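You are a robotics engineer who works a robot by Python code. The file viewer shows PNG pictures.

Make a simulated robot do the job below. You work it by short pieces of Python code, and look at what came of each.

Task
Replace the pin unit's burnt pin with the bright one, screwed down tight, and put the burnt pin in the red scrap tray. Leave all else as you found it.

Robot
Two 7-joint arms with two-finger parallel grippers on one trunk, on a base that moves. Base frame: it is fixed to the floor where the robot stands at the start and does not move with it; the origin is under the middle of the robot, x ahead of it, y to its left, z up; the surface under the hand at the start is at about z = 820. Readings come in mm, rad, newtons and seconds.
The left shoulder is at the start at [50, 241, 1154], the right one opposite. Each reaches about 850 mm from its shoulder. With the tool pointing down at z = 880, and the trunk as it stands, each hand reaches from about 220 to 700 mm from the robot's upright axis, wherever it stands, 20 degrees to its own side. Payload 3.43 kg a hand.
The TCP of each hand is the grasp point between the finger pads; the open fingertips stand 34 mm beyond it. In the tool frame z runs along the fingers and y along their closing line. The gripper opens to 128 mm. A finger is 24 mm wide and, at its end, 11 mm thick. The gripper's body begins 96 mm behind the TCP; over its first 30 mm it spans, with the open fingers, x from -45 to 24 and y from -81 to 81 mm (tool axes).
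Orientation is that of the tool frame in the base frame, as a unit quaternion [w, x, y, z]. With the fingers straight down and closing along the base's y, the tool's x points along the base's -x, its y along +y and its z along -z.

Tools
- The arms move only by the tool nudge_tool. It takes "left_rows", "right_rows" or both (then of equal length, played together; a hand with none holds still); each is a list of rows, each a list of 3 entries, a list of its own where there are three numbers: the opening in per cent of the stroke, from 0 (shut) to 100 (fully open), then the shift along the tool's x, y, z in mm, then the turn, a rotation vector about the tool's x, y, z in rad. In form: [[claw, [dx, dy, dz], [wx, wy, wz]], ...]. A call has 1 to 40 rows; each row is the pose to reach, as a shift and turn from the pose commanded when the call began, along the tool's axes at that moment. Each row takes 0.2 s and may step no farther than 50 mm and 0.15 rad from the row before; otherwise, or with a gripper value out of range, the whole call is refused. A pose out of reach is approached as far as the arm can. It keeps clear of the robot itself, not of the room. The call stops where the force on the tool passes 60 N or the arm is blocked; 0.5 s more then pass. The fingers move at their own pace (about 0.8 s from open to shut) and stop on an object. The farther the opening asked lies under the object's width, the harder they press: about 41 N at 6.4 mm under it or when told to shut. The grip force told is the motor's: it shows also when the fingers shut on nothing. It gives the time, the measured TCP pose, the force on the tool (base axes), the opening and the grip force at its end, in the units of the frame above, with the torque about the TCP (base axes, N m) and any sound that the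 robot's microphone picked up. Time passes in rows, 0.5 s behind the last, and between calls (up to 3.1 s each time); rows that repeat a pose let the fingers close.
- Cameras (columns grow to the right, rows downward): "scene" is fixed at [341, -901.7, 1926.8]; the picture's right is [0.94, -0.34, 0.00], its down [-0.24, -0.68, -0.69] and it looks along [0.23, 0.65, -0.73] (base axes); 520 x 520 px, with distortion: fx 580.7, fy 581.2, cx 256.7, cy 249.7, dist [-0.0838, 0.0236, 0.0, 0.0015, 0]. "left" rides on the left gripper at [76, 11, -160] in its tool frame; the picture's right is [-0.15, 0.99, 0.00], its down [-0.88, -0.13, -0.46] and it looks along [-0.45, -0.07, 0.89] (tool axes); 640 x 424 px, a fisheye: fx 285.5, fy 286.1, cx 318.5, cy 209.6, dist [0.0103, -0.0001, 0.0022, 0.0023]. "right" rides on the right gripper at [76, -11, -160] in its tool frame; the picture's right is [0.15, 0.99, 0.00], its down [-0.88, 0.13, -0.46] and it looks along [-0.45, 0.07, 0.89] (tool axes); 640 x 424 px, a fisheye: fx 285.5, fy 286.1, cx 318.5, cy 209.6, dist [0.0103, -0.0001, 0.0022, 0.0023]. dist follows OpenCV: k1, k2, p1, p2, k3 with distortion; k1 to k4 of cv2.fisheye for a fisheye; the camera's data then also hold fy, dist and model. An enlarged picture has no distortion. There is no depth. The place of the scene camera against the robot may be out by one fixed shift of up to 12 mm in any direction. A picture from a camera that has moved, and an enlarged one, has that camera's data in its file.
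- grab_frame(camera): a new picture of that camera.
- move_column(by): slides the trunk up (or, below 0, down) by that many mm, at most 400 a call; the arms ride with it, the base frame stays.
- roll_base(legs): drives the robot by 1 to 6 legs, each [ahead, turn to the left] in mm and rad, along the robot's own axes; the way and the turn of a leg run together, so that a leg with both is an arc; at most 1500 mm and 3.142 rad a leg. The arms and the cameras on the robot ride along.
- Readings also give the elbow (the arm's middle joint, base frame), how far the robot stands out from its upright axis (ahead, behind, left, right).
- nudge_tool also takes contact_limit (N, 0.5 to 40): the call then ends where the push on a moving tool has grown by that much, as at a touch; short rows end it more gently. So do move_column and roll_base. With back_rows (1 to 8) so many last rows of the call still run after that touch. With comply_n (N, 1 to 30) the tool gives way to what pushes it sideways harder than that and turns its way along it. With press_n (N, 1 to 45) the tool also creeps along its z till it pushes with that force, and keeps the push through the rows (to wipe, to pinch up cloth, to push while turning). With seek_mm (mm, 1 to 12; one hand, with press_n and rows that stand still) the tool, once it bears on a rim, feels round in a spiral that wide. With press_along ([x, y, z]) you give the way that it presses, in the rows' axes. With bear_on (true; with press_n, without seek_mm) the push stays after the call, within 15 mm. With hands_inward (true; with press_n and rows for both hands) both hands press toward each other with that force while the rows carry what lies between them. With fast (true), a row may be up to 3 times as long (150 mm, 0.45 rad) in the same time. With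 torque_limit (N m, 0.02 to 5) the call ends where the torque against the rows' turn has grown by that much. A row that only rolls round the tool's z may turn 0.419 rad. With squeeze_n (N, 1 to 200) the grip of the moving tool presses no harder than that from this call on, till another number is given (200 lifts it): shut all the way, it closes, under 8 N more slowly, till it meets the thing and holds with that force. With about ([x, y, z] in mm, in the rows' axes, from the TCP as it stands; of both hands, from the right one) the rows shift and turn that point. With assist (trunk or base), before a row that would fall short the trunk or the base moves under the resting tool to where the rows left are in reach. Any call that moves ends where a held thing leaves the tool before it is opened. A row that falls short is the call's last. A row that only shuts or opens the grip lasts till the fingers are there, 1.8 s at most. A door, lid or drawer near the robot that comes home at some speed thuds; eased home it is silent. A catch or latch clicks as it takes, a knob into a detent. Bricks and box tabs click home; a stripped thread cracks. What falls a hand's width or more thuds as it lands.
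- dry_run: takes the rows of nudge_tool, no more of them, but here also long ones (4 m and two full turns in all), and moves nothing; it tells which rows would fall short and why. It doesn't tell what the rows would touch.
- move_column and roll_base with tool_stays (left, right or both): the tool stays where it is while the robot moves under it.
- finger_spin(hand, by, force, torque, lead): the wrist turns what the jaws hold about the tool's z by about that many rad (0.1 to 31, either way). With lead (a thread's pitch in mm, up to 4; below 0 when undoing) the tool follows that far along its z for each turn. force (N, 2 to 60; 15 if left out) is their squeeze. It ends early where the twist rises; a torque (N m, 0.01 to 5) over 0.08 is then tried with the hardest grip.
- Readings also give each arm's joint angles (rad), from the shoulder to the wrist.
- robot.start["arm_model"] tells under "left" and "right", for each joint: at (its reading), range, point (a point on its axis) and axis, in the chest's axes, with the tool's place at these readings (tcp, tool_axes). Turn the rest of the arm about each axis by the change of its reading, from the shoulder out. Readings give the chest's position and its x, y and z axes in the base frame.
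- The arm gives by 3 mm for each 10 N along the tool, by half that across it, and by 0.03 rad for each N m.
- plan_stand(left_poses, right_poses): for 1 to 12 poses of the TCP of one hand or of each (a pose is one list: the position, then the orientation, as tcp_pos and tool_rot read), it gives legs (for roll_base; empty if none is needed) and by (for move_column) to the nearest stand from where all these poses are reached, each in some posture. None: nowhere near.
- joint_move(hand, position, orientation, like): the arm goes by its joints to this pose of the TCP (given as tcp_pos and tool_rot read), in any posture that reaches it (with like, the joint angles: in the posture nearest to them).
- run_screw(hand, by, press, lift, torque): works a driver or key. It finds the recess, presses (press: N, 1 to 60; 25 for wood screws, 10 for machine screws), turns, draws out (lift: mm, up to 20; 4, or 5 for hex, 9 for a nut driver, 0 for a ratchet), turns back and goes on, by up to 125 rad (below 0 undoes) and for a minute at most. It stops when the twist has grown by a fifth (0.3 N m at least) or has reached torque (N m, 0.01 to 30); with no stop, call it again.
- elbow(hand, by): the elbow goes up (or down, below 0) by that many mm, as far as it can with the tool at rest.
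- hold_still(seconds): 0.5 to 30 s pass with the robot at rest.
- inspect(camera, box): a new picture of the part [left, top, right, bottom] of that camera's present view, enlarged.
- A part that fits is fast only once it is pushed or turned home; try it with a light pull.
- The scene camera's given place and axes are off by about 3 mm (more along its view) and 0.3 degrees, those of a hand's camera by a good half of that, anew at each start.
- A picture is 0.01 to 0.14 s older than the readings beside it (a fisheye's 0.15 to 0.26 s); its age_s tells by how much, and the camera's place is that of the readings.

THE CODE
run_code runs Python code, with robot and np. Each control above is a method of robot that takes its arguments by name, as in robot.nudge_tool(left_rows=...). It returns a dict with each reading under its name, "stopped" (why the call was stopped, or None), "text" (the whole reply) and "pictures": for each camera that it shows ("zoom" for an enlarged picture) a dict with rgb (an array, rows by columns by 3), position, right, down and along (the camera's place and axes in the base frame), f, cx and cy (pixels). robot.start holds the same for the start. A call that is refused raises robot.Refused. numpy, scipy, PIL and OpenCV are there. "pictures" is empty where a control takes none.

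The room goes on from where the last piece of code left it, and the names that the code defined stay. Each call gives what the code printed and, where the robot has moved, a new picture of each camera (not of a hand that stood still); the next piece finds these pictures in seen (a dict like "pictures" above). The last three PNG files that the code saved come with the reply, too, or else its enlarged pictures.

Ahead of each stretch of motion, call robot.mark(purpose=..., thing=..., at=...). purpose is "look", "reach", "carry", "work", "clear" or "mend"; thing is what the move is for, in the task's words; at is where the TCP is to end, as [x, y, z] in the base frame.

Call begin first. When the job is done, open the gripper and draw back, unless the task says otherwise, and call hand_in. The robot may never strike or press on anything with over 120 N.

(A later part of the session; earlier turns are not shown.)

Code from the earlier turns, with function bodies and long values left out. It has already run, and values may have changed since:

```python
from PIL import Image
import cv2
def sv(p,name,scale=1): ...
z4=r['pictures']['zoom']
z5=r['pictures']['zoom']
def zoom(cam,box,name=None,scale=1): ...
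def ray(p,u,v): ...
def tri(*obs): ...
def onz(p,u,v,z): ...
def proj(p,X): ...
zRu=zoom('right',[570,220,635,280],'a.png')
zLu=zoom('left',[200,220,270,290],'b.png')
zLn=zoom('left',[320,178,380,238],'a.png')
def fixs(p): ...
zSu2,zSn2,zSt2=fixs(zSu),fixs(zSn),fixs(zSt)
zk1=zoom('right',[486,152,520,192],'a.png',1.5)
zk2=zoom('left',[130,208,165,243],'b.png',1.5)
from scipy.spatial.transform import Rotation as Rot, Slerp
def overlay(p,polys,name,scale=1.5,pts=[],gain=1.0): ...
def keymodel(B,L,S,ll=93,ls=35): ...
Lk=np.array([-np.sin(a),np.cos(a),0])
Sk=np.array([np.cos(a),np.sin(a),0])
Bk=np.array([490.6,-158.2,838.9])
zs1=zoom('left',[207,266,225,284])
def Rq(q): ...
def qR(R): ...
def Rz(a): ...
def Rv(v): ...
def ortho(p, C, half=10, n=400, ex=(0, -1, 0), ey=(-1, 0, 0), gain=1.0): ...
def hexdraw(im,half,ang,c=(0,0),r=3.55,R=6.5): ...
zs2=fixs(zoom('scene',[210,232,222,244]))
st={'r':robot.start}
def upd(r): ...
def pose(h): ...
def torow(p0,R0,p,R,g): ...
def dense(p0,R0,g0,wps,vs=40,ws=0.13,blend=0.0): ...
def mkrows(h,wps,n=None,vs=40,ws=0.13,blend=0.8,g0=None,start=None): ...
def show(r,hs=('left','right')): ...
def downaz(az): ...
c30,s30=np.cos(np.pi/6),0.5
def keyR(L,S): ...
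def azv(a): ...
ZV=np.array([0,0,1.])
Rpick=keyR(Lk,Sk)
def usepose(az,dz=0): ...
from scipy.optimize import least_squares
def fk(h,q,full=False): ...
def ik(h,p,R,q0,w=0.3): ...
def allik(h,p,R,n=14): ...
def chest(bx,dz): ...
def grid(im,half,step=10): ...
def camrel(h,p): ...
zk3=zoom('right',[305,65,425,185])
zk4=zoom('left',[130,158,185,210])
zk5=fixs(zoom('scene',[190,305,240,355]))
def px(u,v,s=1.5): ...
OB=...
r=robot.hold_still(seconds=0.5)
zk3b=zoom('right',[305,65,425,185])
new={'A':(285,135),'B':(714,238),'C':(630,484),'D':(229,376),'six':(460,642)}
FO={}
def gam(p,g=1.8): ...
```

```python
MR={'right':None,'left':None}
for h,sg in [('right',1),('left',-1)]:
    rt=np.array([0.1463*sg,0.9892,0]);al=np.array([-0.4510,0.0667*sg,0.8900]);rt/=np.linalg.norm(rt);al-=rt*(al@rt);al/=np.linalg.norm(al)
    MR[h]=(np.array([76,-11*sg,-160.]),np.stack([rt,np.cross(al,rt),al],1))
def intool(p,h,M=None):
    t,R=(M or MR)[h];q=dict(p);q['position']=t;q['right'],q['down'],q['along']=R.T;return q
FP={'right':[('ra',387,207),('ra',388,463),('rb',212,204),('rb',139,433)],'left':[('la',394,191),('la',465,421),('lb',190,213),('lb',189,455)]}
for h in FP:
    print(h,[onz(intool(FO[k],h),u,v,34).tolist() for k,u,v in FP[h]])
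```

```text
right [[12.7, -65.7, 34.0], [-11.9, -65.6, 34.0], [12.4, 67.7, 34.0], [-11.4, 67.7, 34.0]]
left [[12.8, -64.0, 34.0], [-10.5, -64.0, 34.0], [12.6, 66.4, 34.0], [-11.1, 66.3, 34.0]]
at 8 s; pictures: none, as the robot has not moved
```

```python
def go(h,wps,n=None,vs=40,ws=0.13,blend=0.8,g0=None,extra=0,**kw):
    rows=mkrows(h,wps,n,vs,ws,blend,g0)+[]
    rows+= [rows[-1]]*extra
    r=robot.nudge_tool(**{h+'_rows':rows},**kw);show(r,(h,));return r
def G(mm): return mm/128*100
Bk=np.array([492,-163,838.])
Ppick=Bk+Lk*56-Rpick[:,2]*28
P1=Ppick-Rpick[:,2]*25
robot.mark(purpose='reach',thing='hex key',at=Ppick.round().tolist())
rows=mkrows('right',[(P1,Rpick,G(14))],vs=25)
print(len(rows),robot.dry_run(right_rows=rows)['text'])
r=go('right',[(P1,Rpick,G(14))],vs=25,extra=1)
print(P1,qR(Rpick))
zk6=zoom('right',[255,50,385,220]);overlay(zk6,keymodel(Bk,Lk,Sk,91.5,33),'a.png',gain=1.5)
zf2=zoom('right',[285,130,355,200]);Image.fromarray(gam(zf2)).save('b.png')
```

```text
7 every row is in reach
t 9.3 stopped None
right tcp_pos=[453.7, -113.7, 883.2] tool_rot=[-0.205, 0.764, -0.59, 0.159] wrist_force=[-0.8, -0.2, 0.1] wrist_torque=[-0.01, -0.01, 0.04] grip_width=13.6 gripper_force=0.0 joint angles=[1.253, 0.757, -1.787, 2.354, 0.565, -1.372, -0.082] elbow=[345.3, -438.4, 1136.0]
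right joints allow a turn about the tool's z of: [4.363, -3.665]
[ 452.48913841 -115.28059288  883.8993464 ] [np.float64(-0.20436865538208956), np.float64(0.762714205360493), np.float64(-0.5926885715394985), np.float64(0.1588104241071643)]
at 9 s; pictures: scene, right, a.png, b.png
```

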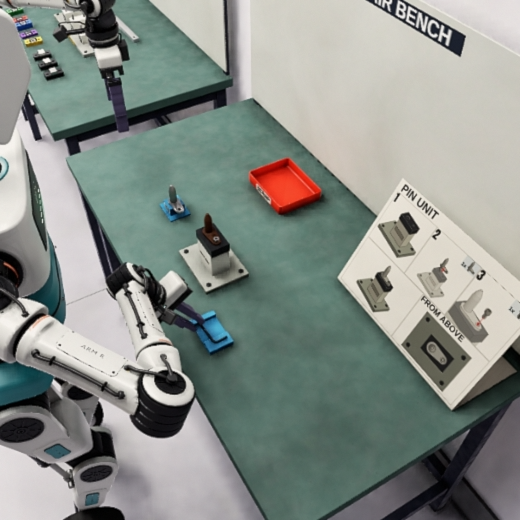

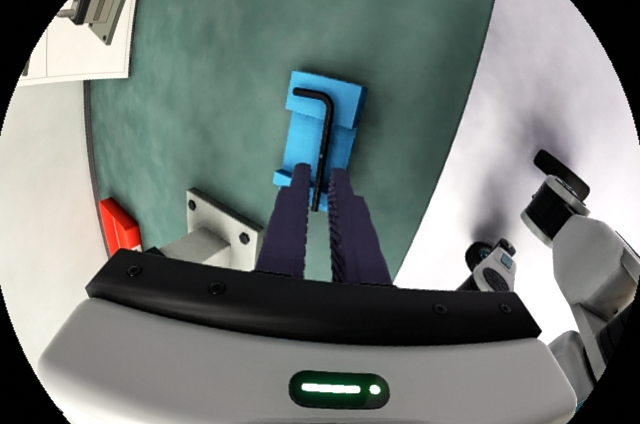

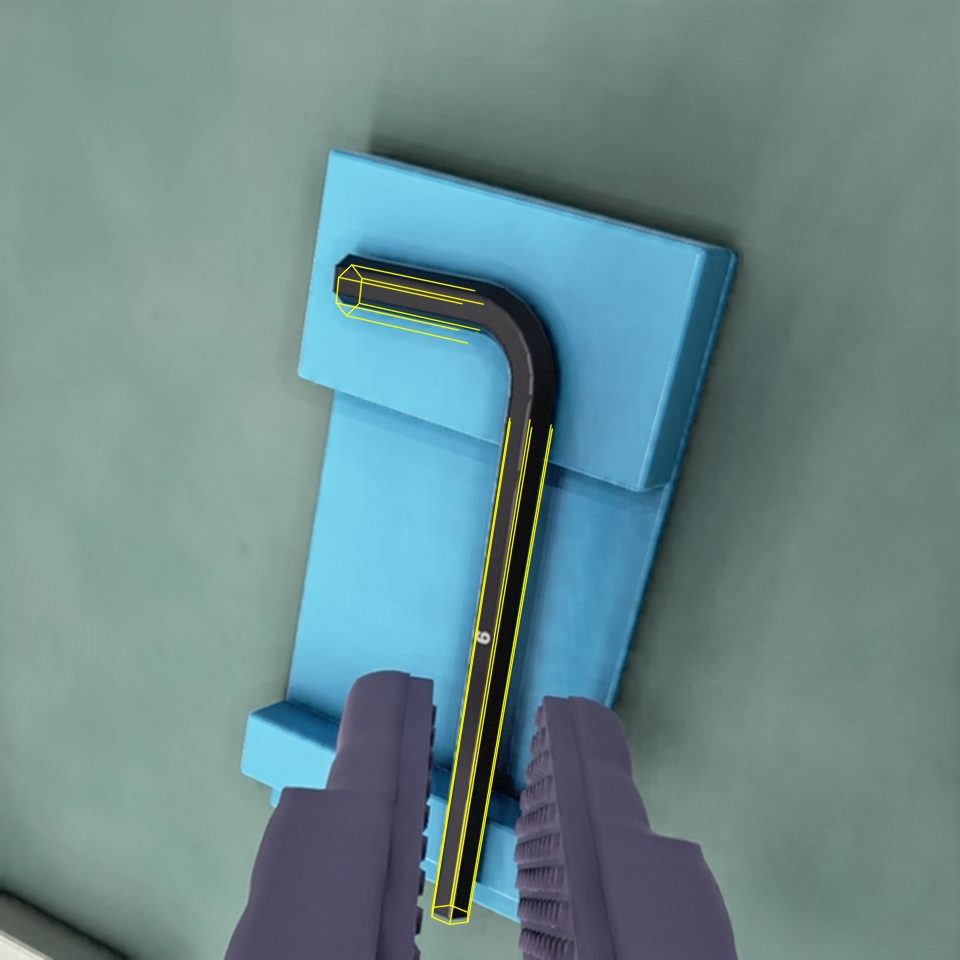

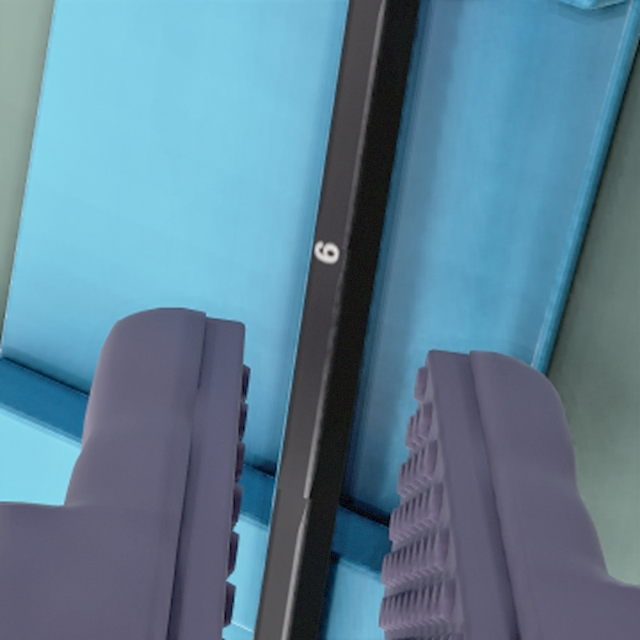

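```python
print([onz(intool(zf2,'right'),u,v,34).tolist() for u,v in [(244,322),(428,351)]])
# ---- bundle adjustment framework
VIEW={}   # id(picture) -> (camera, state key)
def reg(p,cam,key,raw=None): VIEW[id(p)]=(cam,key);return p
for p in [z4,zk1,zRu]: reg(p,'right','R0')
for p in [z5,zk2,zLu,zLn,zs1]: reg(p,'left','L0')
for p in [zSu2,zSn2,zSt2,zk5,zs2]: reg(p,'scene','S')
reg(zk3b,'right','R1');reg(zk4,'left','L1');reg(zk6,'right','R2')
n2={'A':(331,150),'B':(702,248),'C':(638,488),'D':(298,375),'six':(483,638)}
for k in n2: OB[k].append((zk6,*px(*n2[k])))
OB['plate']=[(z4,530,200),(z5,447,194),(zk4,*px(681,222))]
OB['plateC']=[(zk1,*px(575,203)),(zk2,*px(397,303)),(zk6,*px(672,483))]
OB['screw']=[(zRu,226,309),(zLu,141,503),(zSu2,297,290)]
OB['oldtip']=[(zRu,520,395),(zSu2,220,78)]
OB['b+y-x']=[(zRu,383,233),(zLu,380,296),(zSu2,119,216)]
OB['b-y-x']=[(zRu,168,238),(zSu2,252,403)]
OB['b-y+x']=[(zRu,101,334),(zSu2,413,337)]
OB['b+y+x']=[(zLu,480,472),(zSu2,276,156)]
OB['newtip']=[(zLn,390,485),(zSn2,210,81)]
OB['newhole']=[(zLn,184,409),(zSn2,301,335),(zRu,473,178)]
OB['h1']=[(zLn,427,230),(zSn2,125,242),(zRu,620,127)]
OB['h2']=[(zLn,480,125),(zSn2,83,286),(zRu,581,90)]
OB['tray']=[(zRu,241,509),(zSt2,56,156)]
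# finger features: (hand,picture,u,v,xsign,ysign,opening)
FF=[('right',FO['ra'],387,207,1,-1,127.9),('right',FO['ra'],388,463,-1,-1,127.9),('right',FO['rb'],212,204,1,1,127.9),('right',FO['rb'],139,433,-1,1,127.9),
('left',FO['la'],394,191,1,-1,127.9),('left',FO['la'],465,421,-1,-1,127.9),('left',FO['lb'],190,213,1,1,127.9),('left',FO['lb'],189,455,-1,1,127.9),
('right',zf2,244,322,1,-1,13.6),('right',zf2,428,351,1,1,13.6)]
def camfix(p,d):  # d: shift (3) and turn (3) in the camera's own axes
    Rc=np.stack([p['right'],p['down'],p['along']],1);q=dict(p);q['position']=np.array(p['position'])+Rc@d[:3]
    q['right'],q['down'],q['along']=(Rc@cv2.Rodrigues(np.array(d[3:],float))[0]).T;return q
CAL={};PT={};EXTRA=[]
def bundle(verbose=True,sp=0.7,sr=0.0015):
    keys=sorted({VIEW[id(o[0])][1] for v in OB.values() for o in v}-{'S'});names=list(OB)
    x0=np.r_[np.zeros(18+6*len(keys)),1.2,12,33.5,np.concatenate([tri(*OB[k])[0] for k in names])]
    def unpack(x):
        c={'left':x[:6],'right':x[6:12],'scene':x[12:18]}
        for i,k in enumerate(keys):c[k]=x[18+6*i:24+6*i]
        c['S']=np.zeros(6);j=18+6*len(keys)
        return c,x[j:j+3],dict(zip(names,x[j+3:].reshape(-1,3)))
    def f(x):
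        c,fg,P=unpack(x);r=[]
        for k in ['left','right']: r+=list(c[k][:3]/1.7)+list(c[k][3:]/0.003)
        r+=list(c['scene'][:3]/8)+list(c['scene'][3:]/0.005)
        for k in keys: r+=list(c[k][:3]/sp)+list(c[k][3:]/sr)
        r+=[(fg[0]-1.2)/0.7,(fg[1]-12)/0.3,(fg[2]-33.7)/0.5]
        cache={}
        for k in names:
            for p,u,v in OB[k]:
                if id(p) not in cache:
                    cam,key=VIEW[id(p)];cache[id(p)]=camfix(p,c[cam]+c[key])
                r+=list((proj(cache[id(p)],P[k])-[u,v])/1.5)
        for h,p,u,v,sx,sy,w in FF:
            r+=list((proj(camfix(intool(p,h),c[h]),[sx*fg[1],sy*(w/2+fg[0]),fg[2]])-[u,v])/2.5)
        for e in EXTRA: r+=list(e(P))
        return np.array(r)
    s=least_squares(f,x0,x_scale='jac');c,fg,P=unpack(s.x);CAL.update(c);PT.update(P);CAL['fg']=fg
    if verbose:
        print('cost',round(2*s.cost,1),'dof',len(s.fun)-len(s.x),'finger',fg.round(2))
        for k,v in c.items():print(k,v[:3].round(1),v[3:].round(4))
        for k,v in P.items():print(k,v.round(1))
def cal(p,cam=None):
    if id(p) in VIEW and VIEW[id(p)][1] in CAL:
        cam,key=VIEW[id(p)];return camfix(p,CAL[cam]+CAL[key])
    return camfix(p,CAL[cam])
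def caltool(p,h): return camfix(intool(p,h),CAL[h])
EXTRA.append(lambda P:[(P[k][2]-P['A'][2])/0.2 for k in 'BCD']+[(P[k][2]-P['b+y-x'][2])/0.2 for k in ['b-y-x','b-y+x','b+y+x']])
bundle()
```

```text
[[12.6, -7.0, 34.0], [12.3, 8.8, 34.0]]
cost 53.0 dof 98 finger [ 1.07 11.8  33.34]
left [0.1 1.4 0.3] [ 0.001  -0.0044 -0.0018]
right [-0.4 -0.3  4.4] [-0.0019 -0.0028  0.0001]
scene [8.8 1.8 9.6] [-0.0008 -0.0035 -0.0023]
L0 [ 0.2  0.2 -0.1] [-0.0002 -0.      0.0001]
L1 [-0.3 -0.3 -0.2] [ 0.001  -0.0013  0.0005]
R0 [ 0.   0.1 -0. ] [-0.0009 -0.     -0.0007]
R1 [-0.2 -0.3  0.4] [ 0.0002 -0.0003 -0.0004]
R2 [ 0.2  0.2 -0.2] [ 0.0002 -0.0003  0.001 ]
S [0. 0. 0.] [0. 0. 0.]
A [ 535.4 -168.2  834.8]
B [ 477.1 -178.9  834.8]
C [ 471.8 -147.9  834.7]
D [ 529.8 -137.4  834.9]
six [ 482.3 -119.8  841.4]
plate [457.6 -71.2 823.2]
plateC [ 471.6 -147.8  824.4]
screw [566.6  50.3 944.8]
oldtip [559.6  90.7 991.1]
b+y-x [531.1 108.7 930.8]
b-y-x [546.   26.4 930.7]
b-y+x [594.8  36.  930.8]
b+y+x [579.7 117.4 930.8]
newtip [517.9 315.  912.2]
newhole [525.7 275.7 857.3]
h1 [492.8 332.4 851. ]
h2 [481.9 348.7 825. ]
tray [758.4 365.8 854.2]
at 9 s; pictures: none, as the robot has not moved
```

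```python
def toolfromcam(p,h):
    t,Rm=MR[h];Rc=np.stack([p['right'],p['down'],p['along']],1);U,_,Vt=np.linalg.svd(Rc);Rc=U@Vt
    R=Rc@Rm.T;return np.array(p['position'])-R@t,R
def toolcal(p,h):
    q=cal(p,h);m=caltool(p,h);Rc=np.stack([q['right'],q['down'],q['along']],1);Rm=np.stack([m['right'],m['down'],m['along']],1)
    U,_,Vt=np.linalg.svd(Rc@Rm.T);R=U@Vt;return q['position']-R@m['position'],R
q=cal(zk6)
print(onz(q,*px(334,266),841),onz(q,*px(333,291),841),onz(q,*px(433,916),841),onz(q,*px(455,919),841),onz(q,*px(483,638),841))
a=np.radians(14.3);Lk=np.array([-np.sin(a),np.cos(a),0]);Sk=np.array([np.cos(a),np.sin(a),0])
Bk=np.array([493.2,-163.2,838.0])
overlay(q,keymodel(Bk,Lk,Sk,91.5,32.5),'a.png',gain=1.5)
pt,Rt=toolcal(zk6,'right');print(pt,pose('right')[0],Rot.from_matrix(Rt.T@Rpick).as_rotvec())
print('key grip point in tool',Rt.T@(Bk+Lk*57-pt))
```

```text
[ 525.3 -155.6  841. ] [ 524.3 -152.5  841. ] [471.6 -73.3 841. ] [468.  -75.4 841. ] [ 482.3 -119.5  841. ]
[ 453.61861366 -112.75792872  883.83126262] [ 453.7 -113.7  883.2] [-0.0019013   0.00193262  0.00371381]
key grip point in tool [ 1.7554365   0.59558511 52.63463237]
at 9 s; pictures: a.png
```

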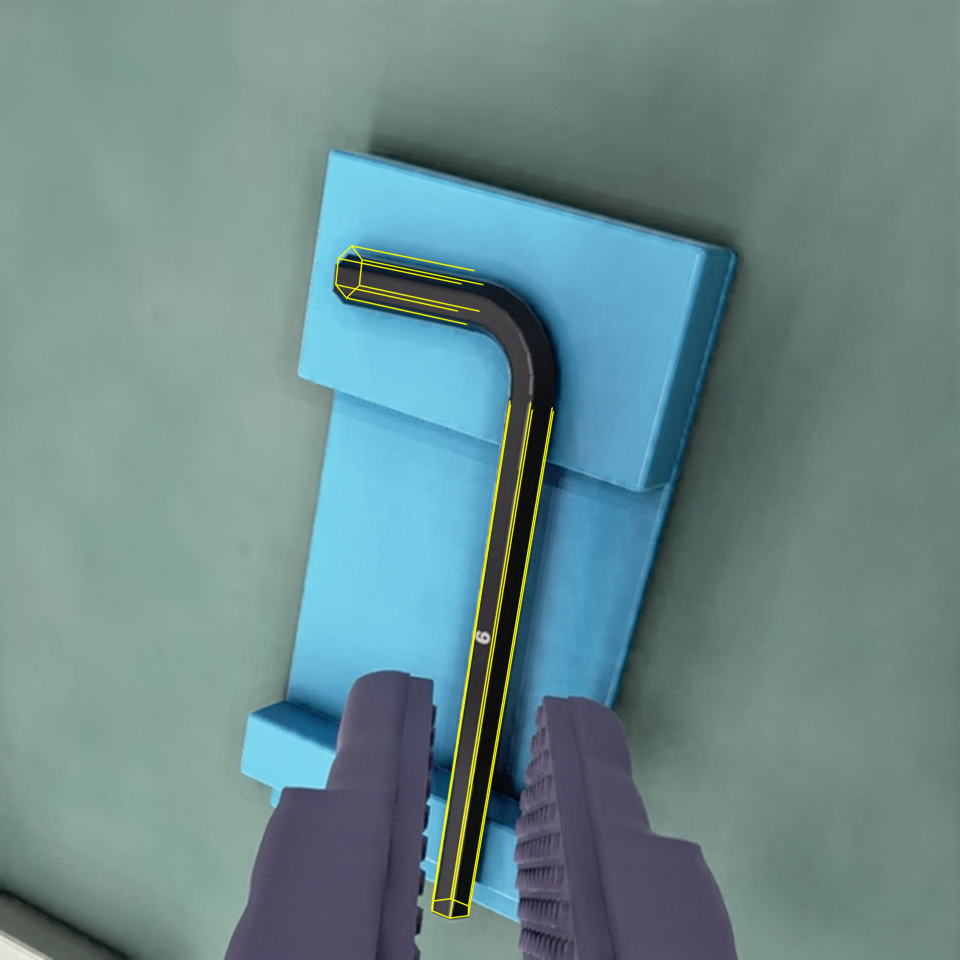

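```python
Bk=np.array([493.0,-162.3,838.0])
w=[-0.0019,0.0019,0.0037]
rows=[[G(10),[0,0.3*f,25.6*f],[x*f for x in w]] for f in [0.2,0.4,0.6,0.76,0.88,0.96,1.0]]
r=robot.nudge_tool(right_rows=rows,contact_limit=4);show(r,('right',))
zk7=zoom('right',[270,70,380,220]);Image.fromarray(gam(zk7,1.5)).save('a.png')
if r['stopped'] is None:
    r=robot.nudge_tool(right_rows=[[0,[0,0,0],[0,0,0]]]);show(r,('right',))
    zk8=zoom('right',[270,70,380,220]);Image.fromarray(gam(zk8,1.5)).save('b.png')
```

```text
t 11.2 stopped None
right tcp_pos=[465.4, -110.4, 861.0] tool_rot=[-0.204, 0.761, -0.595, 0.156] wrist_force=[-0.6, 0.6, -0.5] wrist_torque=[0.03, 0.0, 0.02] grip_width=9.6 gripper_force=0.1 joint angles=[1.218, 0.735, -1.796, 2.272, 0.543, -1.321, -0.093] elbow=[349.4, -433.3, 1125.4]
right joints allow a turn about the tool's z of: [4.363, -3.665]
t 11.9 stopped None
right tcp_pos=[465.5, -110.4, 861.1] tool_rot=[-0.203, 0.762, -0.595, 0.157] wrist_force=[0.1, -1.0, 0.7] wrist_torque=[-0.05, -0.01, 0.01] grip_width=4.9 gripper_force=40.7 joint angles=[1.218, 0.733, -1.796, 2.272, 0.543, -1.323, -0.093] elbow=[349.4, -433.3, 1125.4]
right joints allow a turn about the tool's z of: [4.363, -3.665]
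at 12 s; pictures: scene, right, a.png, b.png
```

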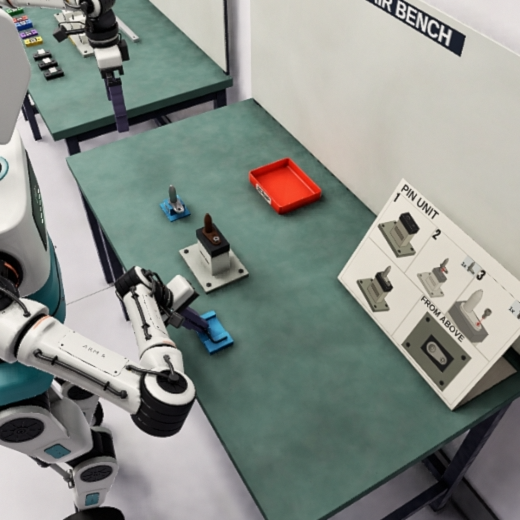

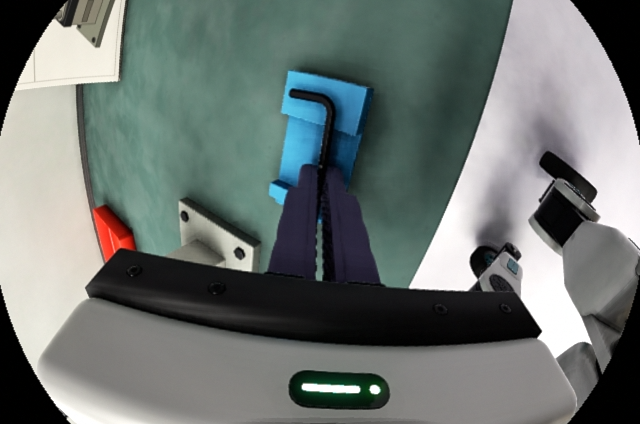

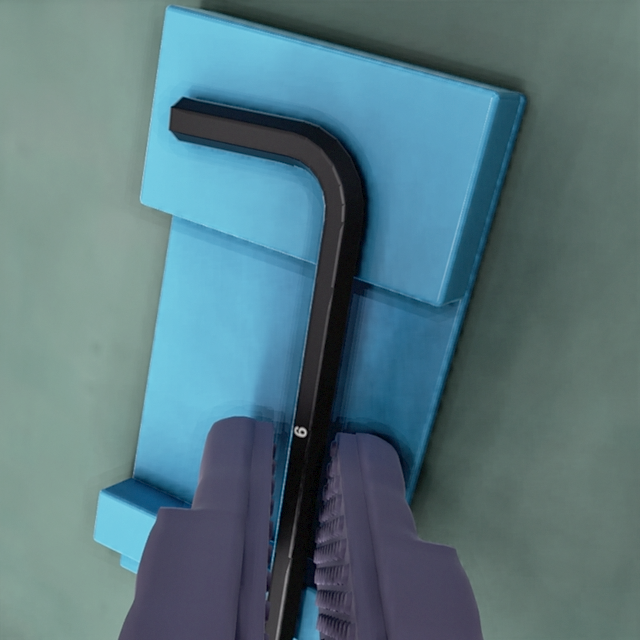

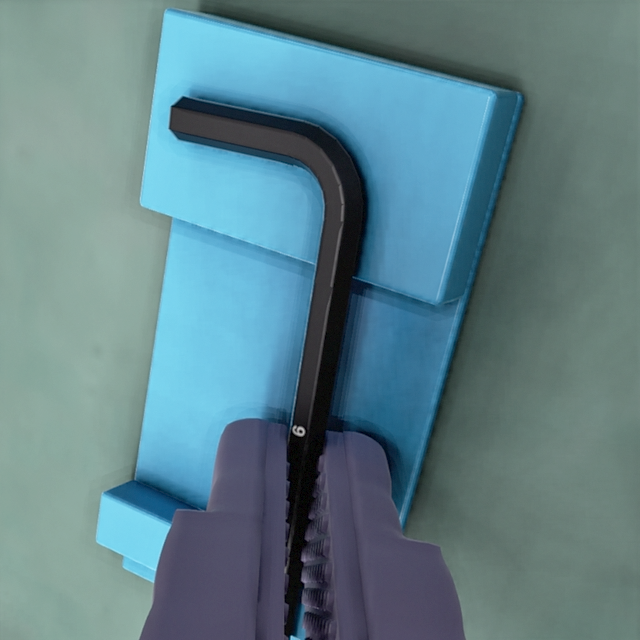

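```python
PICK=pose('right');PICKc=toolcal(zk8,'right');print(PICKc[0])
pt,Rt=PICKc
KB=Rt.T@(Bk-pt);KL=Rt.T@Lk;KS=Rt.T@Sk;print(KB,KL,KS)
KB=np.array([58,0,27.0]);KL=np.array([-1.,0,0]);KS=np.array([0,-c30,s30])
overlay(caltool(zk8,'right'),keymodel(KB,KL,KS,91.5,32.5),'a.png',gain=1.5)
SCREW=PT['screw'].copy();PIN=PT['oldtip'].copy()
def usepose(az,dz=0,c=None):
    Kt=np.stack([KL,KS,np.cross(KL,KS)],1);L=azv(az);Kw=np.stack([L,-ZV,np.cross(L,-ZV)],1);R=Kw@Kt.T
    return (SCREW if c is None else c)+ZV*dz-R@(KB+KS*32.5),R
def slerp(Ra,Rb,f): return Ra@Rv(Rot.from_matrix(Ra.T@Rb).as_rotvec()*f)
p0,R0=pose('right');Pu,Ru=usepose(-44,10)
wps=[(p0+[3,0,35],R0,0),(p0+[40,20,110],slerp(R0,Ru,0.25),0),(Pu+[-15,-25,35],slerp(R0,Ru,0.75),0),(Pu+[0,0,14],Ru,0),(Pu,Ru,0)]
rows=mkrows('right',wps,vs=25,ws=0.135,blend=1.0);print(len(rows),robot.dry_run(right_rows=rows)['text'])
for g,d,w in rows[::2]:
    P=p0+R0@d;R=R0@Rv(w);print((P+R@(KB+KS*32.5)).round(),(P+R@[0,0,34]).round(),(P+R@[76,-11,-160]).round())
```

```text
[ 467.17030187 -111.16497192  862.30597858]
[55.93952803  1.05757256 27.24694004] [-9.99990754e-01  4.29777770e-03  1.43467116e-04] [-0.00365998 -0.86815798  0.49627445]
25 every row is in reach
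[ 525. -155.  842.] [ 482. -106.  836.] [ 417. -202. 1010.]
[ 528. -155.  871.] [ 488. -103.  869.] [ 422. -203. 1039.]
[ 530. -151.  891.] [499. -95. 900.] [ 430. -208. 1061.]
[ 531. -143.  907.] [512. -84. 928.] [ 436. -210. 1076.]
[ 530. -128.  917.] [526. -71. 949.] [ 439. -205. 1083.]
[ 531. -108.  922.] [539. -57. 963.] [ 439. -195. 1083.]
[532. -84. 930.] [554. -44. 977.] [ 439. -180. 1085.]
[536. -57. 942.] [568. -30. 991.] [ 439. -161. 1089.]
[543. -29. 956.] [ 583.  -17. 1005.] [ 439. -138. 1095.]
[549.  -2. 964.] [ 595.   -6. 1010.] [ 438. -113. 1095.]
[556.  24. 966.] [ 604.    4. 1005.] [ 436.  -87. 1089.]
[564.  45. 962.] [610.  12. 993.] [ 437.  -64. 1079.]
[567.  50. 955.] [612.  14. 984.] [ 437.  -58. 1071.]
at 12 s; pictures: scene, a.png
```

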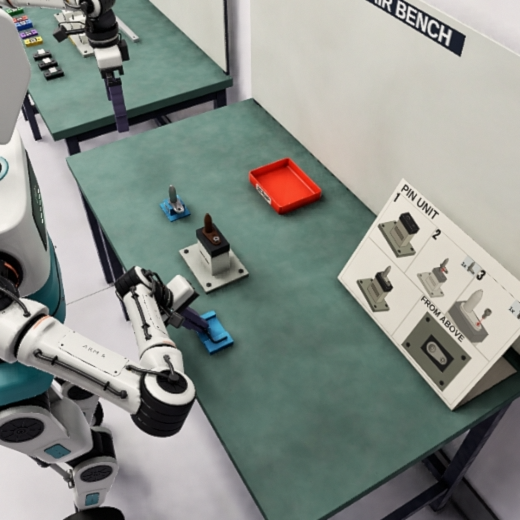

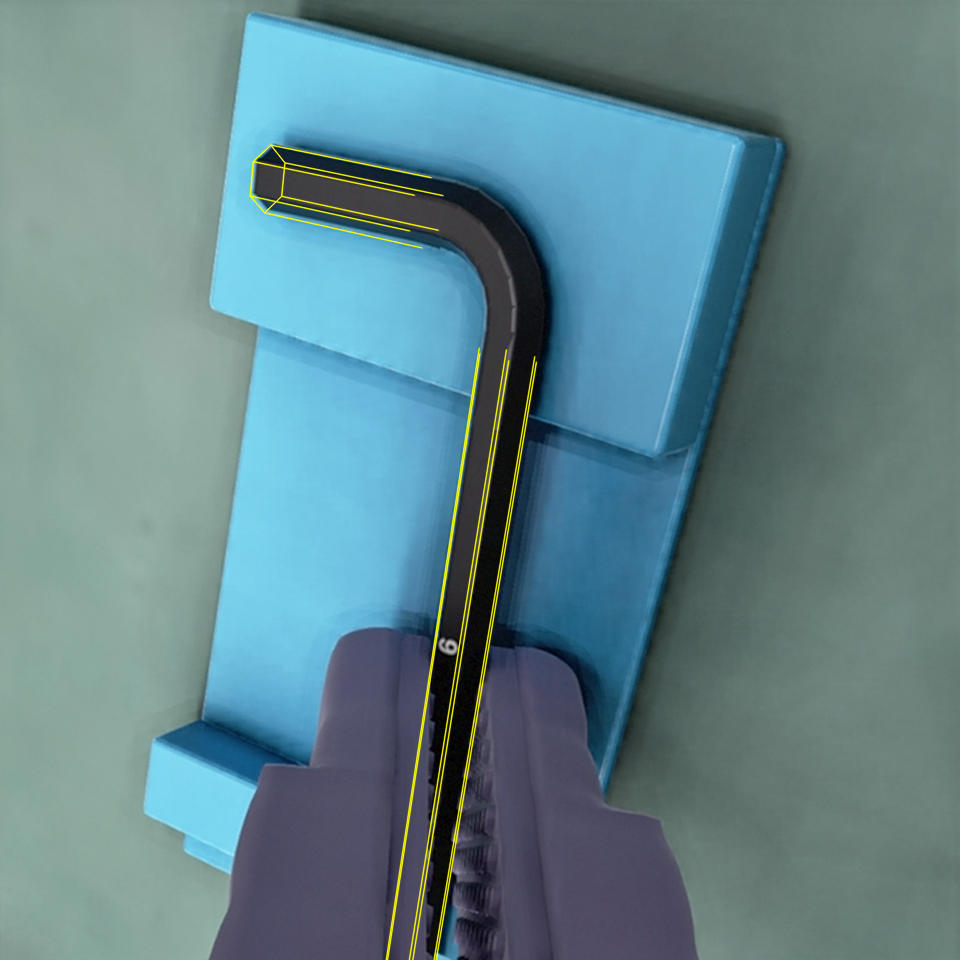

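```python
robot.mark(purpose='carry',thing='hex key',at=Pu.round().tolist())
r=robot.nudge_tool(right_rows=rows+[rows[-1]]);show(r,('right',));print(Pu,qR(Ru))
za=zoom('right',[255,55,345,145]);overlay(caltool(za,'right'),keymodel(KB,KL,KS,91.5,32.5),'a.png',gain=1.5)
zb=zoom('right',[170,20,400,250],'b.png')
zc=fixs(zoom('scene',[190,205,250,265],'c.png'))
```

```text
t 17.4 stopped None
right tcp_pos=[591.1, -7.4, 1002.1] tool_rot=[0.189, 0.322, 0.803, 0.464] wrist_force=[0.0, -0.3, 0.0] wrist_torque=[-0.03, -0.03, 0.0] grip_width=4.9 gripper_force=40.5 joint angles=[0.822, 0.644, -1.023, 2.04, 0.658, -0.869, 2.016] elbow=[315.5, -416.7, 1044.8]
right joints allow a turn about the tool's z of: [1.745, -6.283]
[ 592.03983727   -6.83190218 1000.7978357 ] [np.float64(0.18730329670795604), np.float64(0.32441882632332825), np.float64(0.8029647720336143), np.float64(0.4635919272833937)]
at 17 s; pictures: scene, right, a.png, b.png, c.png
```

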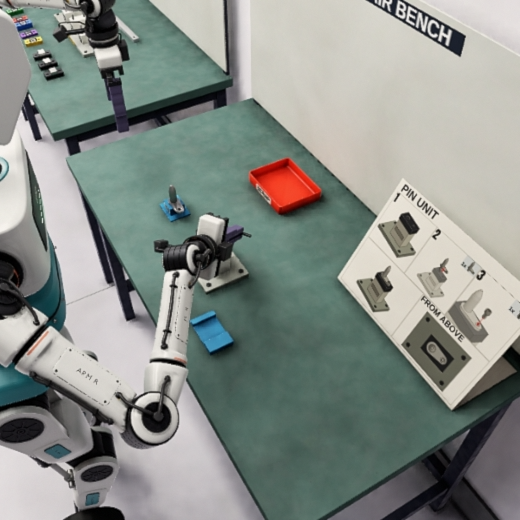

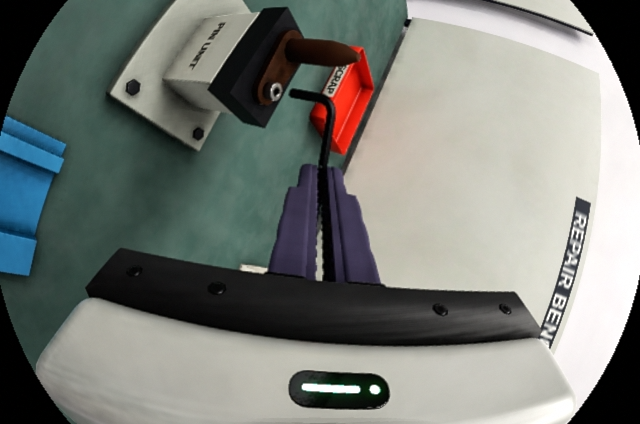

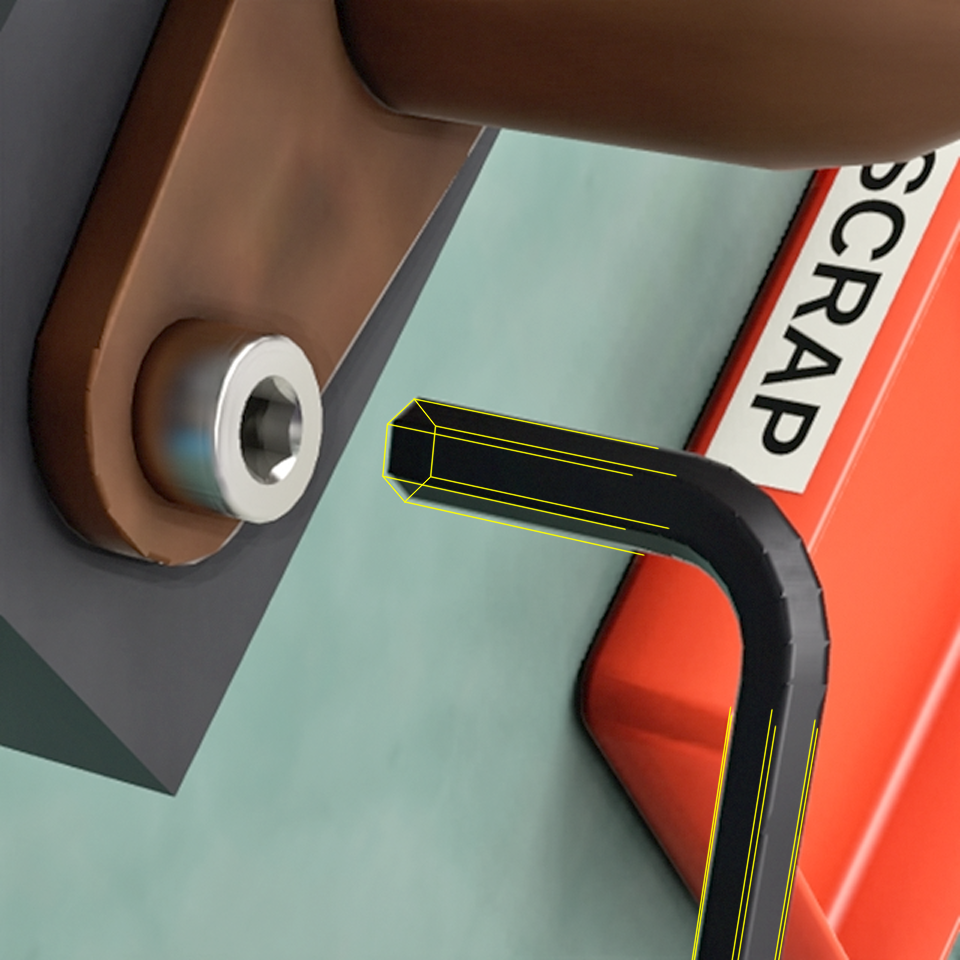

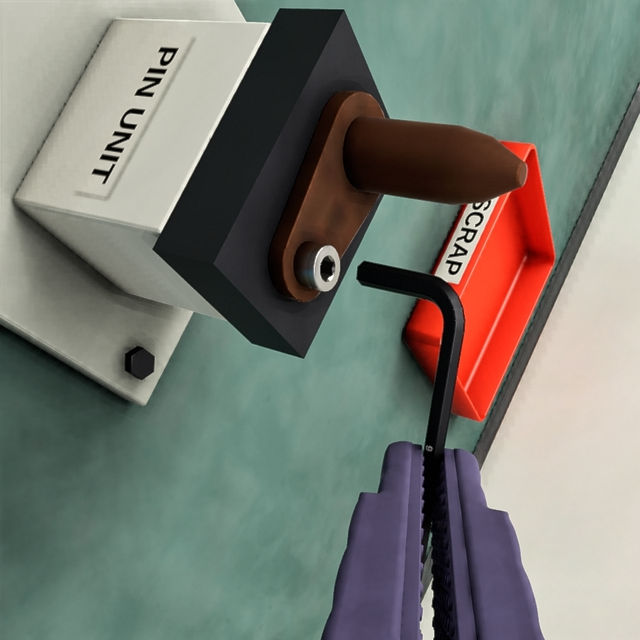

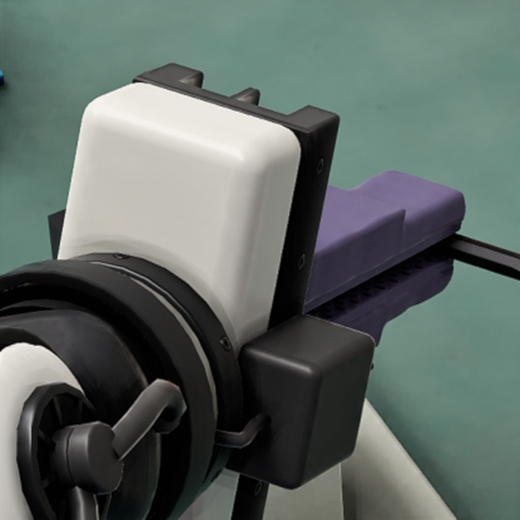

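```python
reg(za,'right','R3');reg(zb,'right','R3')
OB['screw'].append((za,*px(272,429)));OB['oldtip'].append((zb,521,175))
OB['b+y-x'].append((zb,344,9));OB['b-y-x'].append((zb,213,264));OB['b-y+x'].append((zb,303,358))
EXTRA.append(lambda P:[(P['screw'][2]-P['b+y-x'][2]-14)/0.3])
bundle(sp=1.0)
pt,Rt=toolcal(za,'right');tip=pt+Rt@(KB+KS*32.5);print('tcp',pt,pose('right')[0],'tip',tip,'screw-tip',PT['screw']-tip,'S',Rt@KS,'L az',np.degrees(np.arctan2(*(Rt@KL)[1::-1])))
zc=zoom('right',[255,72,295,112]);reg(zc,'right','R3')
im=ortho(cal(zc),PT['screw'],8,640)
Image.fromarray(np.hstack([im,hexdraw(im,8,np.radians(16))])).save('a.png')
```

```text
cost 56.3 dof 109 finger [ 1.04 11.79 33.45]
left [0.  1.4 0.5] [ 0.0011 -0.0042 -0.0019]
right [-0.5 -0.4  4.6] [-0.0018 -0.0024  0.0002]
scene [ 9.8  3.1 10.5] [-0.0002 -0.0042 -0.0019]
L0 [ 0.3  0.1 -0.2] [ 0.     -0.0002  0.0001]
L1 [-0.5 -0.6 -0.4] [ 0.0008 -0.0011  0.0005]
R0 [-0.1  0.1  0.1] [-0.0006 -0.0001 -0.0008]
R1 [-0.1 -0.5  0.7] [ 0.0001 -0.0001 -0.0003]
R2 [ 0.4  0.2 -0.4] [ 0.0002 -0.0002  0.001 ]
R3 [ 0.7 -0.   0.3] [-0.0002  0.0004  0.0001]
S [0. 0. 0.] [0. 0. 0.]
A [ 535.4 -168.2  834.4]
B [ 477.1 -178.9  834.5]
C [ 471.8 -147.9  834.3]
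D [ 529.8 -137.4  834.6]
six [ 482.3 -119.8  841.1]
plate [457.5 -71.3 822.8]
plateC [ 471.5 -147.9  824. ]
screw [566.6  50.3 944.5]
oldtip [559.5  89.6 991.3]
b+y-x [530.9 108.8 930.4]
b-y-x [545.9  26.2 930.4]
b-y+x [594.7  35.5 930.5]
b+y+x [579.7 117.3 930.4]
newtip [517.9 315.1 911.8]
newhole [525.6 275.7 857. ]
h1 [492.8 332.5 850.7]
h2 [481.8 348.7 824.7]
tray [758.3 365.9 853.8]
tcp [ 591.9192384    -5.98213936 1002.72155277] [ 591.1   -7.4 1002.1] tip [566.44448417  51.01998018 956.58539272] screw-tip [  0.12679987  -0.69839984 -12.09560206] S [ 4.78644165e-03 -2.40285837e-04 -9.99988516e-01] L az -43.782910055623134
at 17 s; pictures: a.png
```

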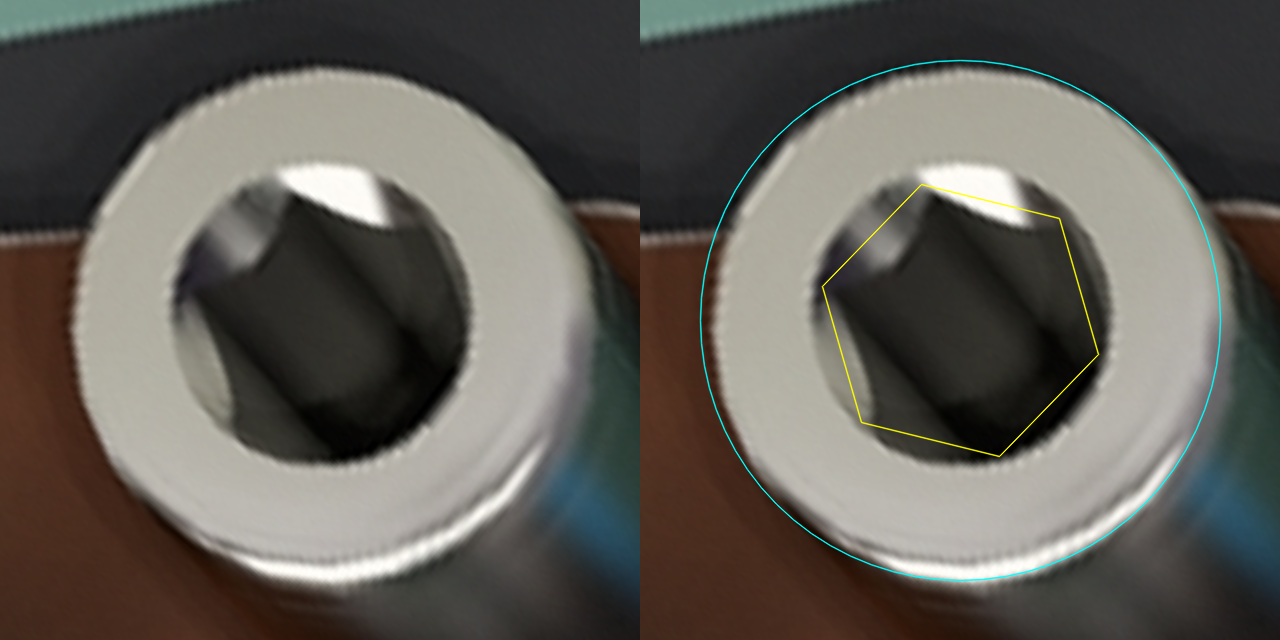

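```python
def wrows(h,ds,g,R=None):
    R=pose(h)[1] if R is None else R
    return [[g,[float(x) for x in R.T@np.array(d,float)],[0,0,0]] for d in ds]
robot.mark(purpose='work',thing='screw of the burnt pin',at=(pose('right')[0]+[0,-0.7,-16]).round().tolist())
ds=[[0.1,-0.4,-3],[0.13,-0.7,-6.5],[0.13,-0.7,-9],[0.13,-0.7,-10.5]]+[[0.13,-0.7,-z] for z in np.arange(11.5,18,1.0)]
r=robot.nudge_tool(right_rows=wrows('right',ds,0),contact_limit=3);show(r,('right',))
def keycheck(name='a.png'):
    z=zoom('right',[260,55,350,145]);overlay(caltool(z,'right'),keymodel(KB,KL,KS,91.5,32.5),name,gain=1.5);return z
zd=keycheck()
```

```text
t 19.8 stopped None
right tcp_pos=[590.5, -8.5, 987.1] tool_rot=[0.188, 0.321, 0.804, 0.464] wrist_force=[-0.1, 0.6, 1.5] wrist_torque=[0.1, 0.03, 0.01] grip_width=4.9 gripper_force=40.9 joint angles=[0.805, 0.654, -1.051, 2.023, 0.63, -0.822, 2.023] elbow=[312.7, -415.9, 1044.3]
right joints allow a turn about the tool's z of: [1.745, -6.283]
at 20 s; pictures: scene, right, a.png
```

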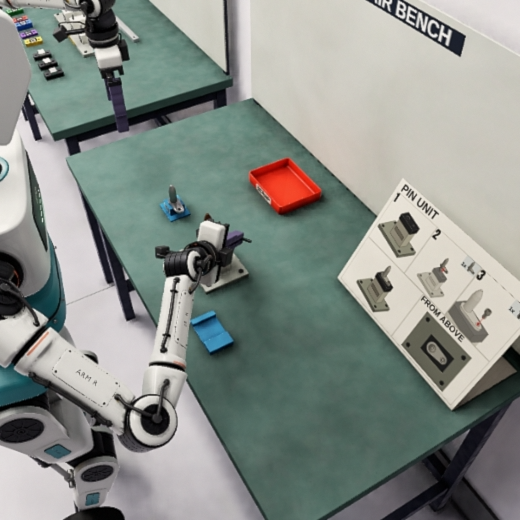

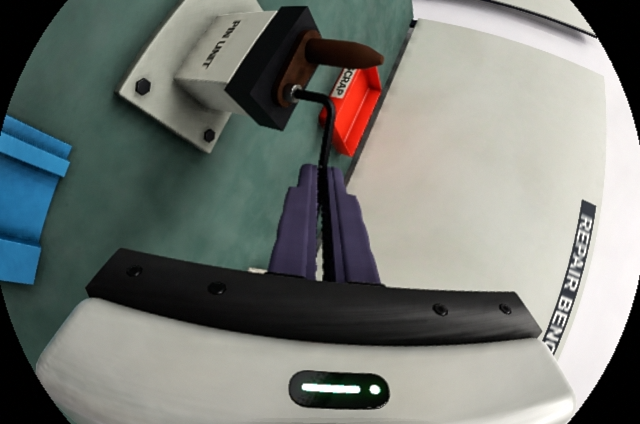

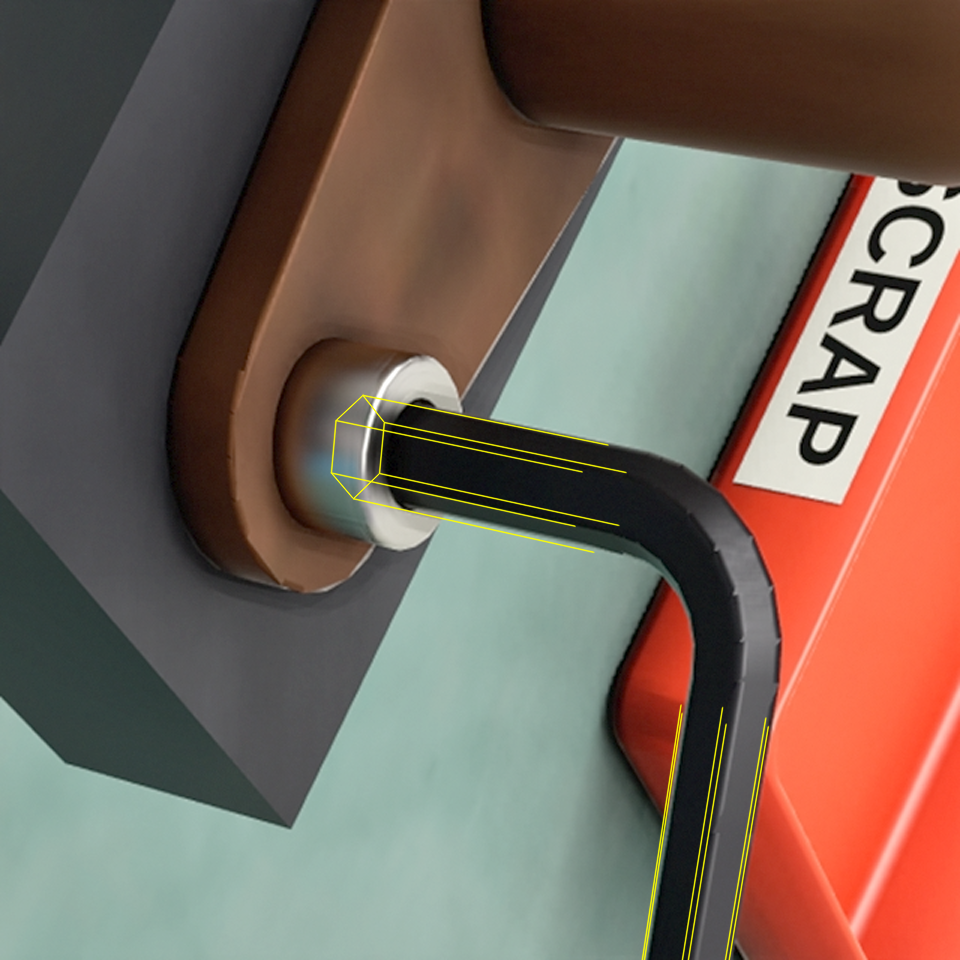

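```python
def screwtorque(r):
    p,R=pose('right');tip=p+R@(KB+KS*32.5);F=np.array(r['right_wrist_force']);T=np.array(r['right_wrist_torque'])
    M=T+np.cross((p-tip)/1000,F);print('moment about tip',M.round(2),'force in tool',(R.T@F).round(1),'L az',np.degrees(np.arctan2(*(R@KL)[1::-1])).round(1))
def crank(ang,step=0.04,dz=0,**kw):
    p,R=pose('right');ax=R.T@ZV;n=max(1,int(np.ceil(abs(ang)/step)))
    rows=[[0,[float(x) for x in ax*dz*min(1,(i+1)/2)],[float(x) for x in ax*ang*(i+1)/n]] for i in range(n)]
    r=robot.nudge_tool(right_rows=rows,about=[float(x) for x in KB+KS*30.5],**kw);show(r,('right',));screwtorque(r);return r
r=crank(0.5,0.025,dz=-0.7,contact_limit=15)
zd=keycheck()
```

```text
t 24.2 stopped None
right tcp_pos=[615.9, 10.8, 985.6] tool_rot=[0.068, 0.117, 0.856, 0.499] wrist_force=[1.8, -1.9, 1.5] wrist_torque=[0.05, 0.0, -0.06] grip_width=4.9 gripper_force=41.0 joint angles=[1.012, 0.6, -1.126, 1.58, 1.702, -0.749, 0.887] elbow=[348.6, -401.6, 1082.6]
right joints allow a turn about the tool's z of: [2.793, -3.84]
moment about tip [ 0.08  0.01 -0.08] force in tool [-2.2  0.6 -1.9] L az -15.6
at 24 s; pictures: scene, right, a.png
```

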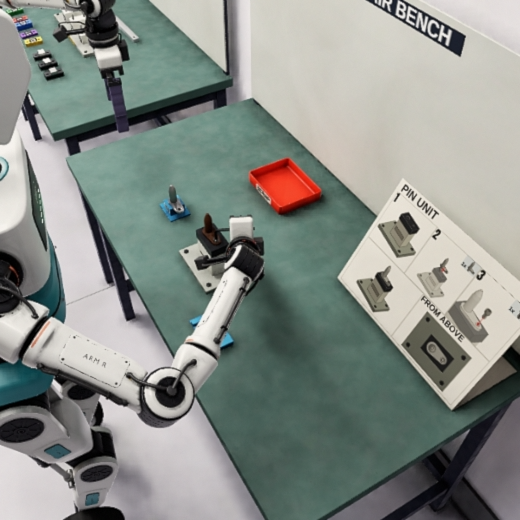

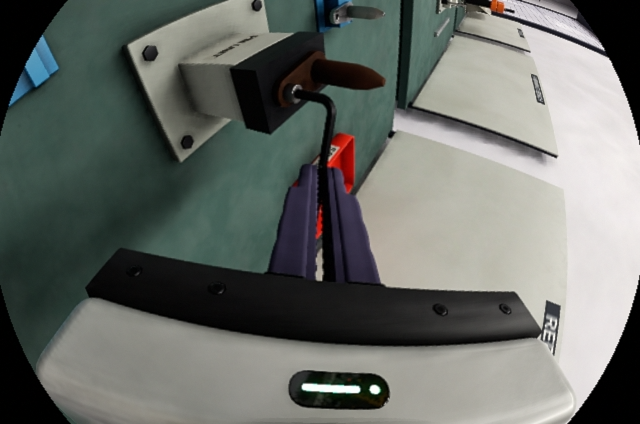

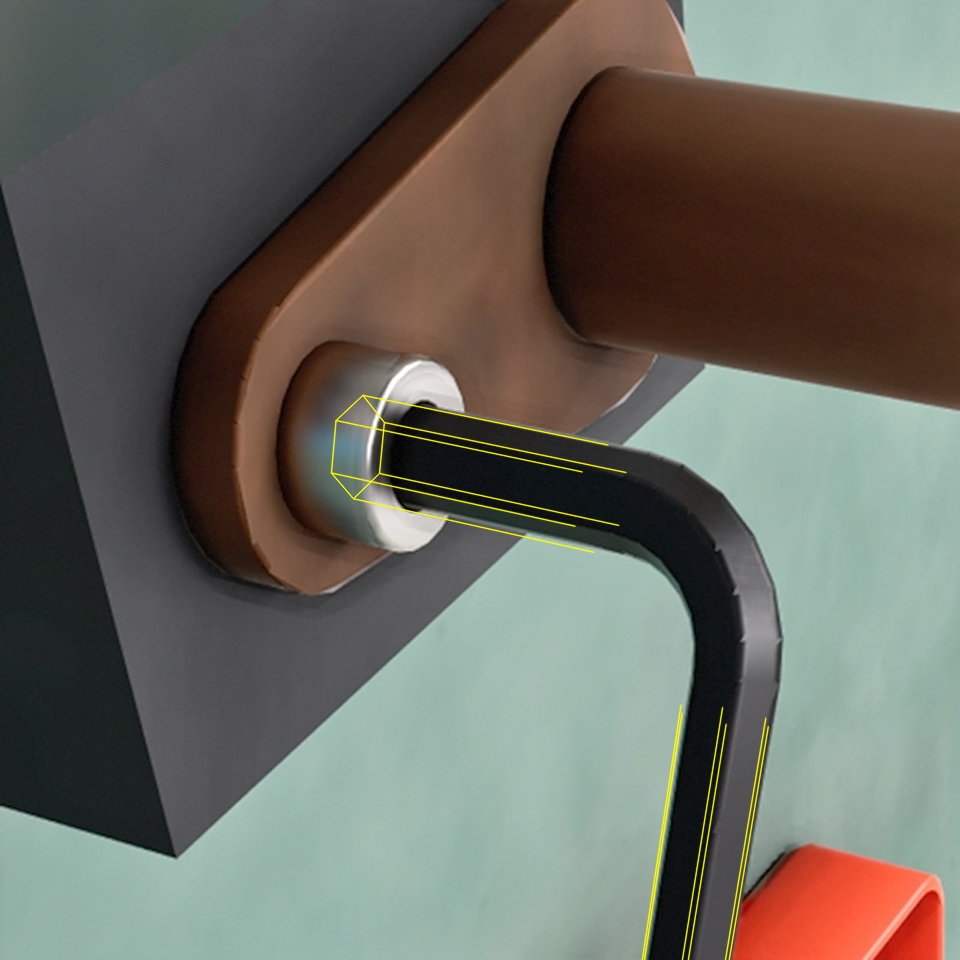

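```python
robot.mark(purpose='clear',thing='hex key',at=(pose('right')[0]+[0,0,16]).round().tolist())
r=robot.nudge_tool(right_rows=wrows('right',[[0,0,z] for z in [2,5,9,13,16]],0));show(r,('right',))
zc=zoom('right',[255,72,295,112]);q=cal(zc,'right')
ze=zoom('right',[130,0,400,190],'b.png');reg(ze,'right','R4');reg(zc,'right','R4')
im=ortho(q,PT['screw'],10,640)
Image.fromarray(np.hstack([im,hexdraw(im,10,np.radians(44.4))])).save('a.png')
```

```text
t 25.4 stopped None
right tcp_pos=[614.7, 11.6, 1001.0] tool_rot=[0.066, 0.113, 0.857, 0.498] wrist_force=[-0.2, -0.5, 0.5] wrist_torque=[-0.04, 0.0, 0.02] grip_width=4.9 gripper_force=41.0 joint angles=[1.038, 0.599, -1.117, 1.59, 1.7, -0.775, 0.915] elbow=[352.0, -399.8, 1085.8]
right joints allow a turn about the tool's z of: [2.094, -3.84]
at 25 s; pictures: scene, right, b.png, a.png
```

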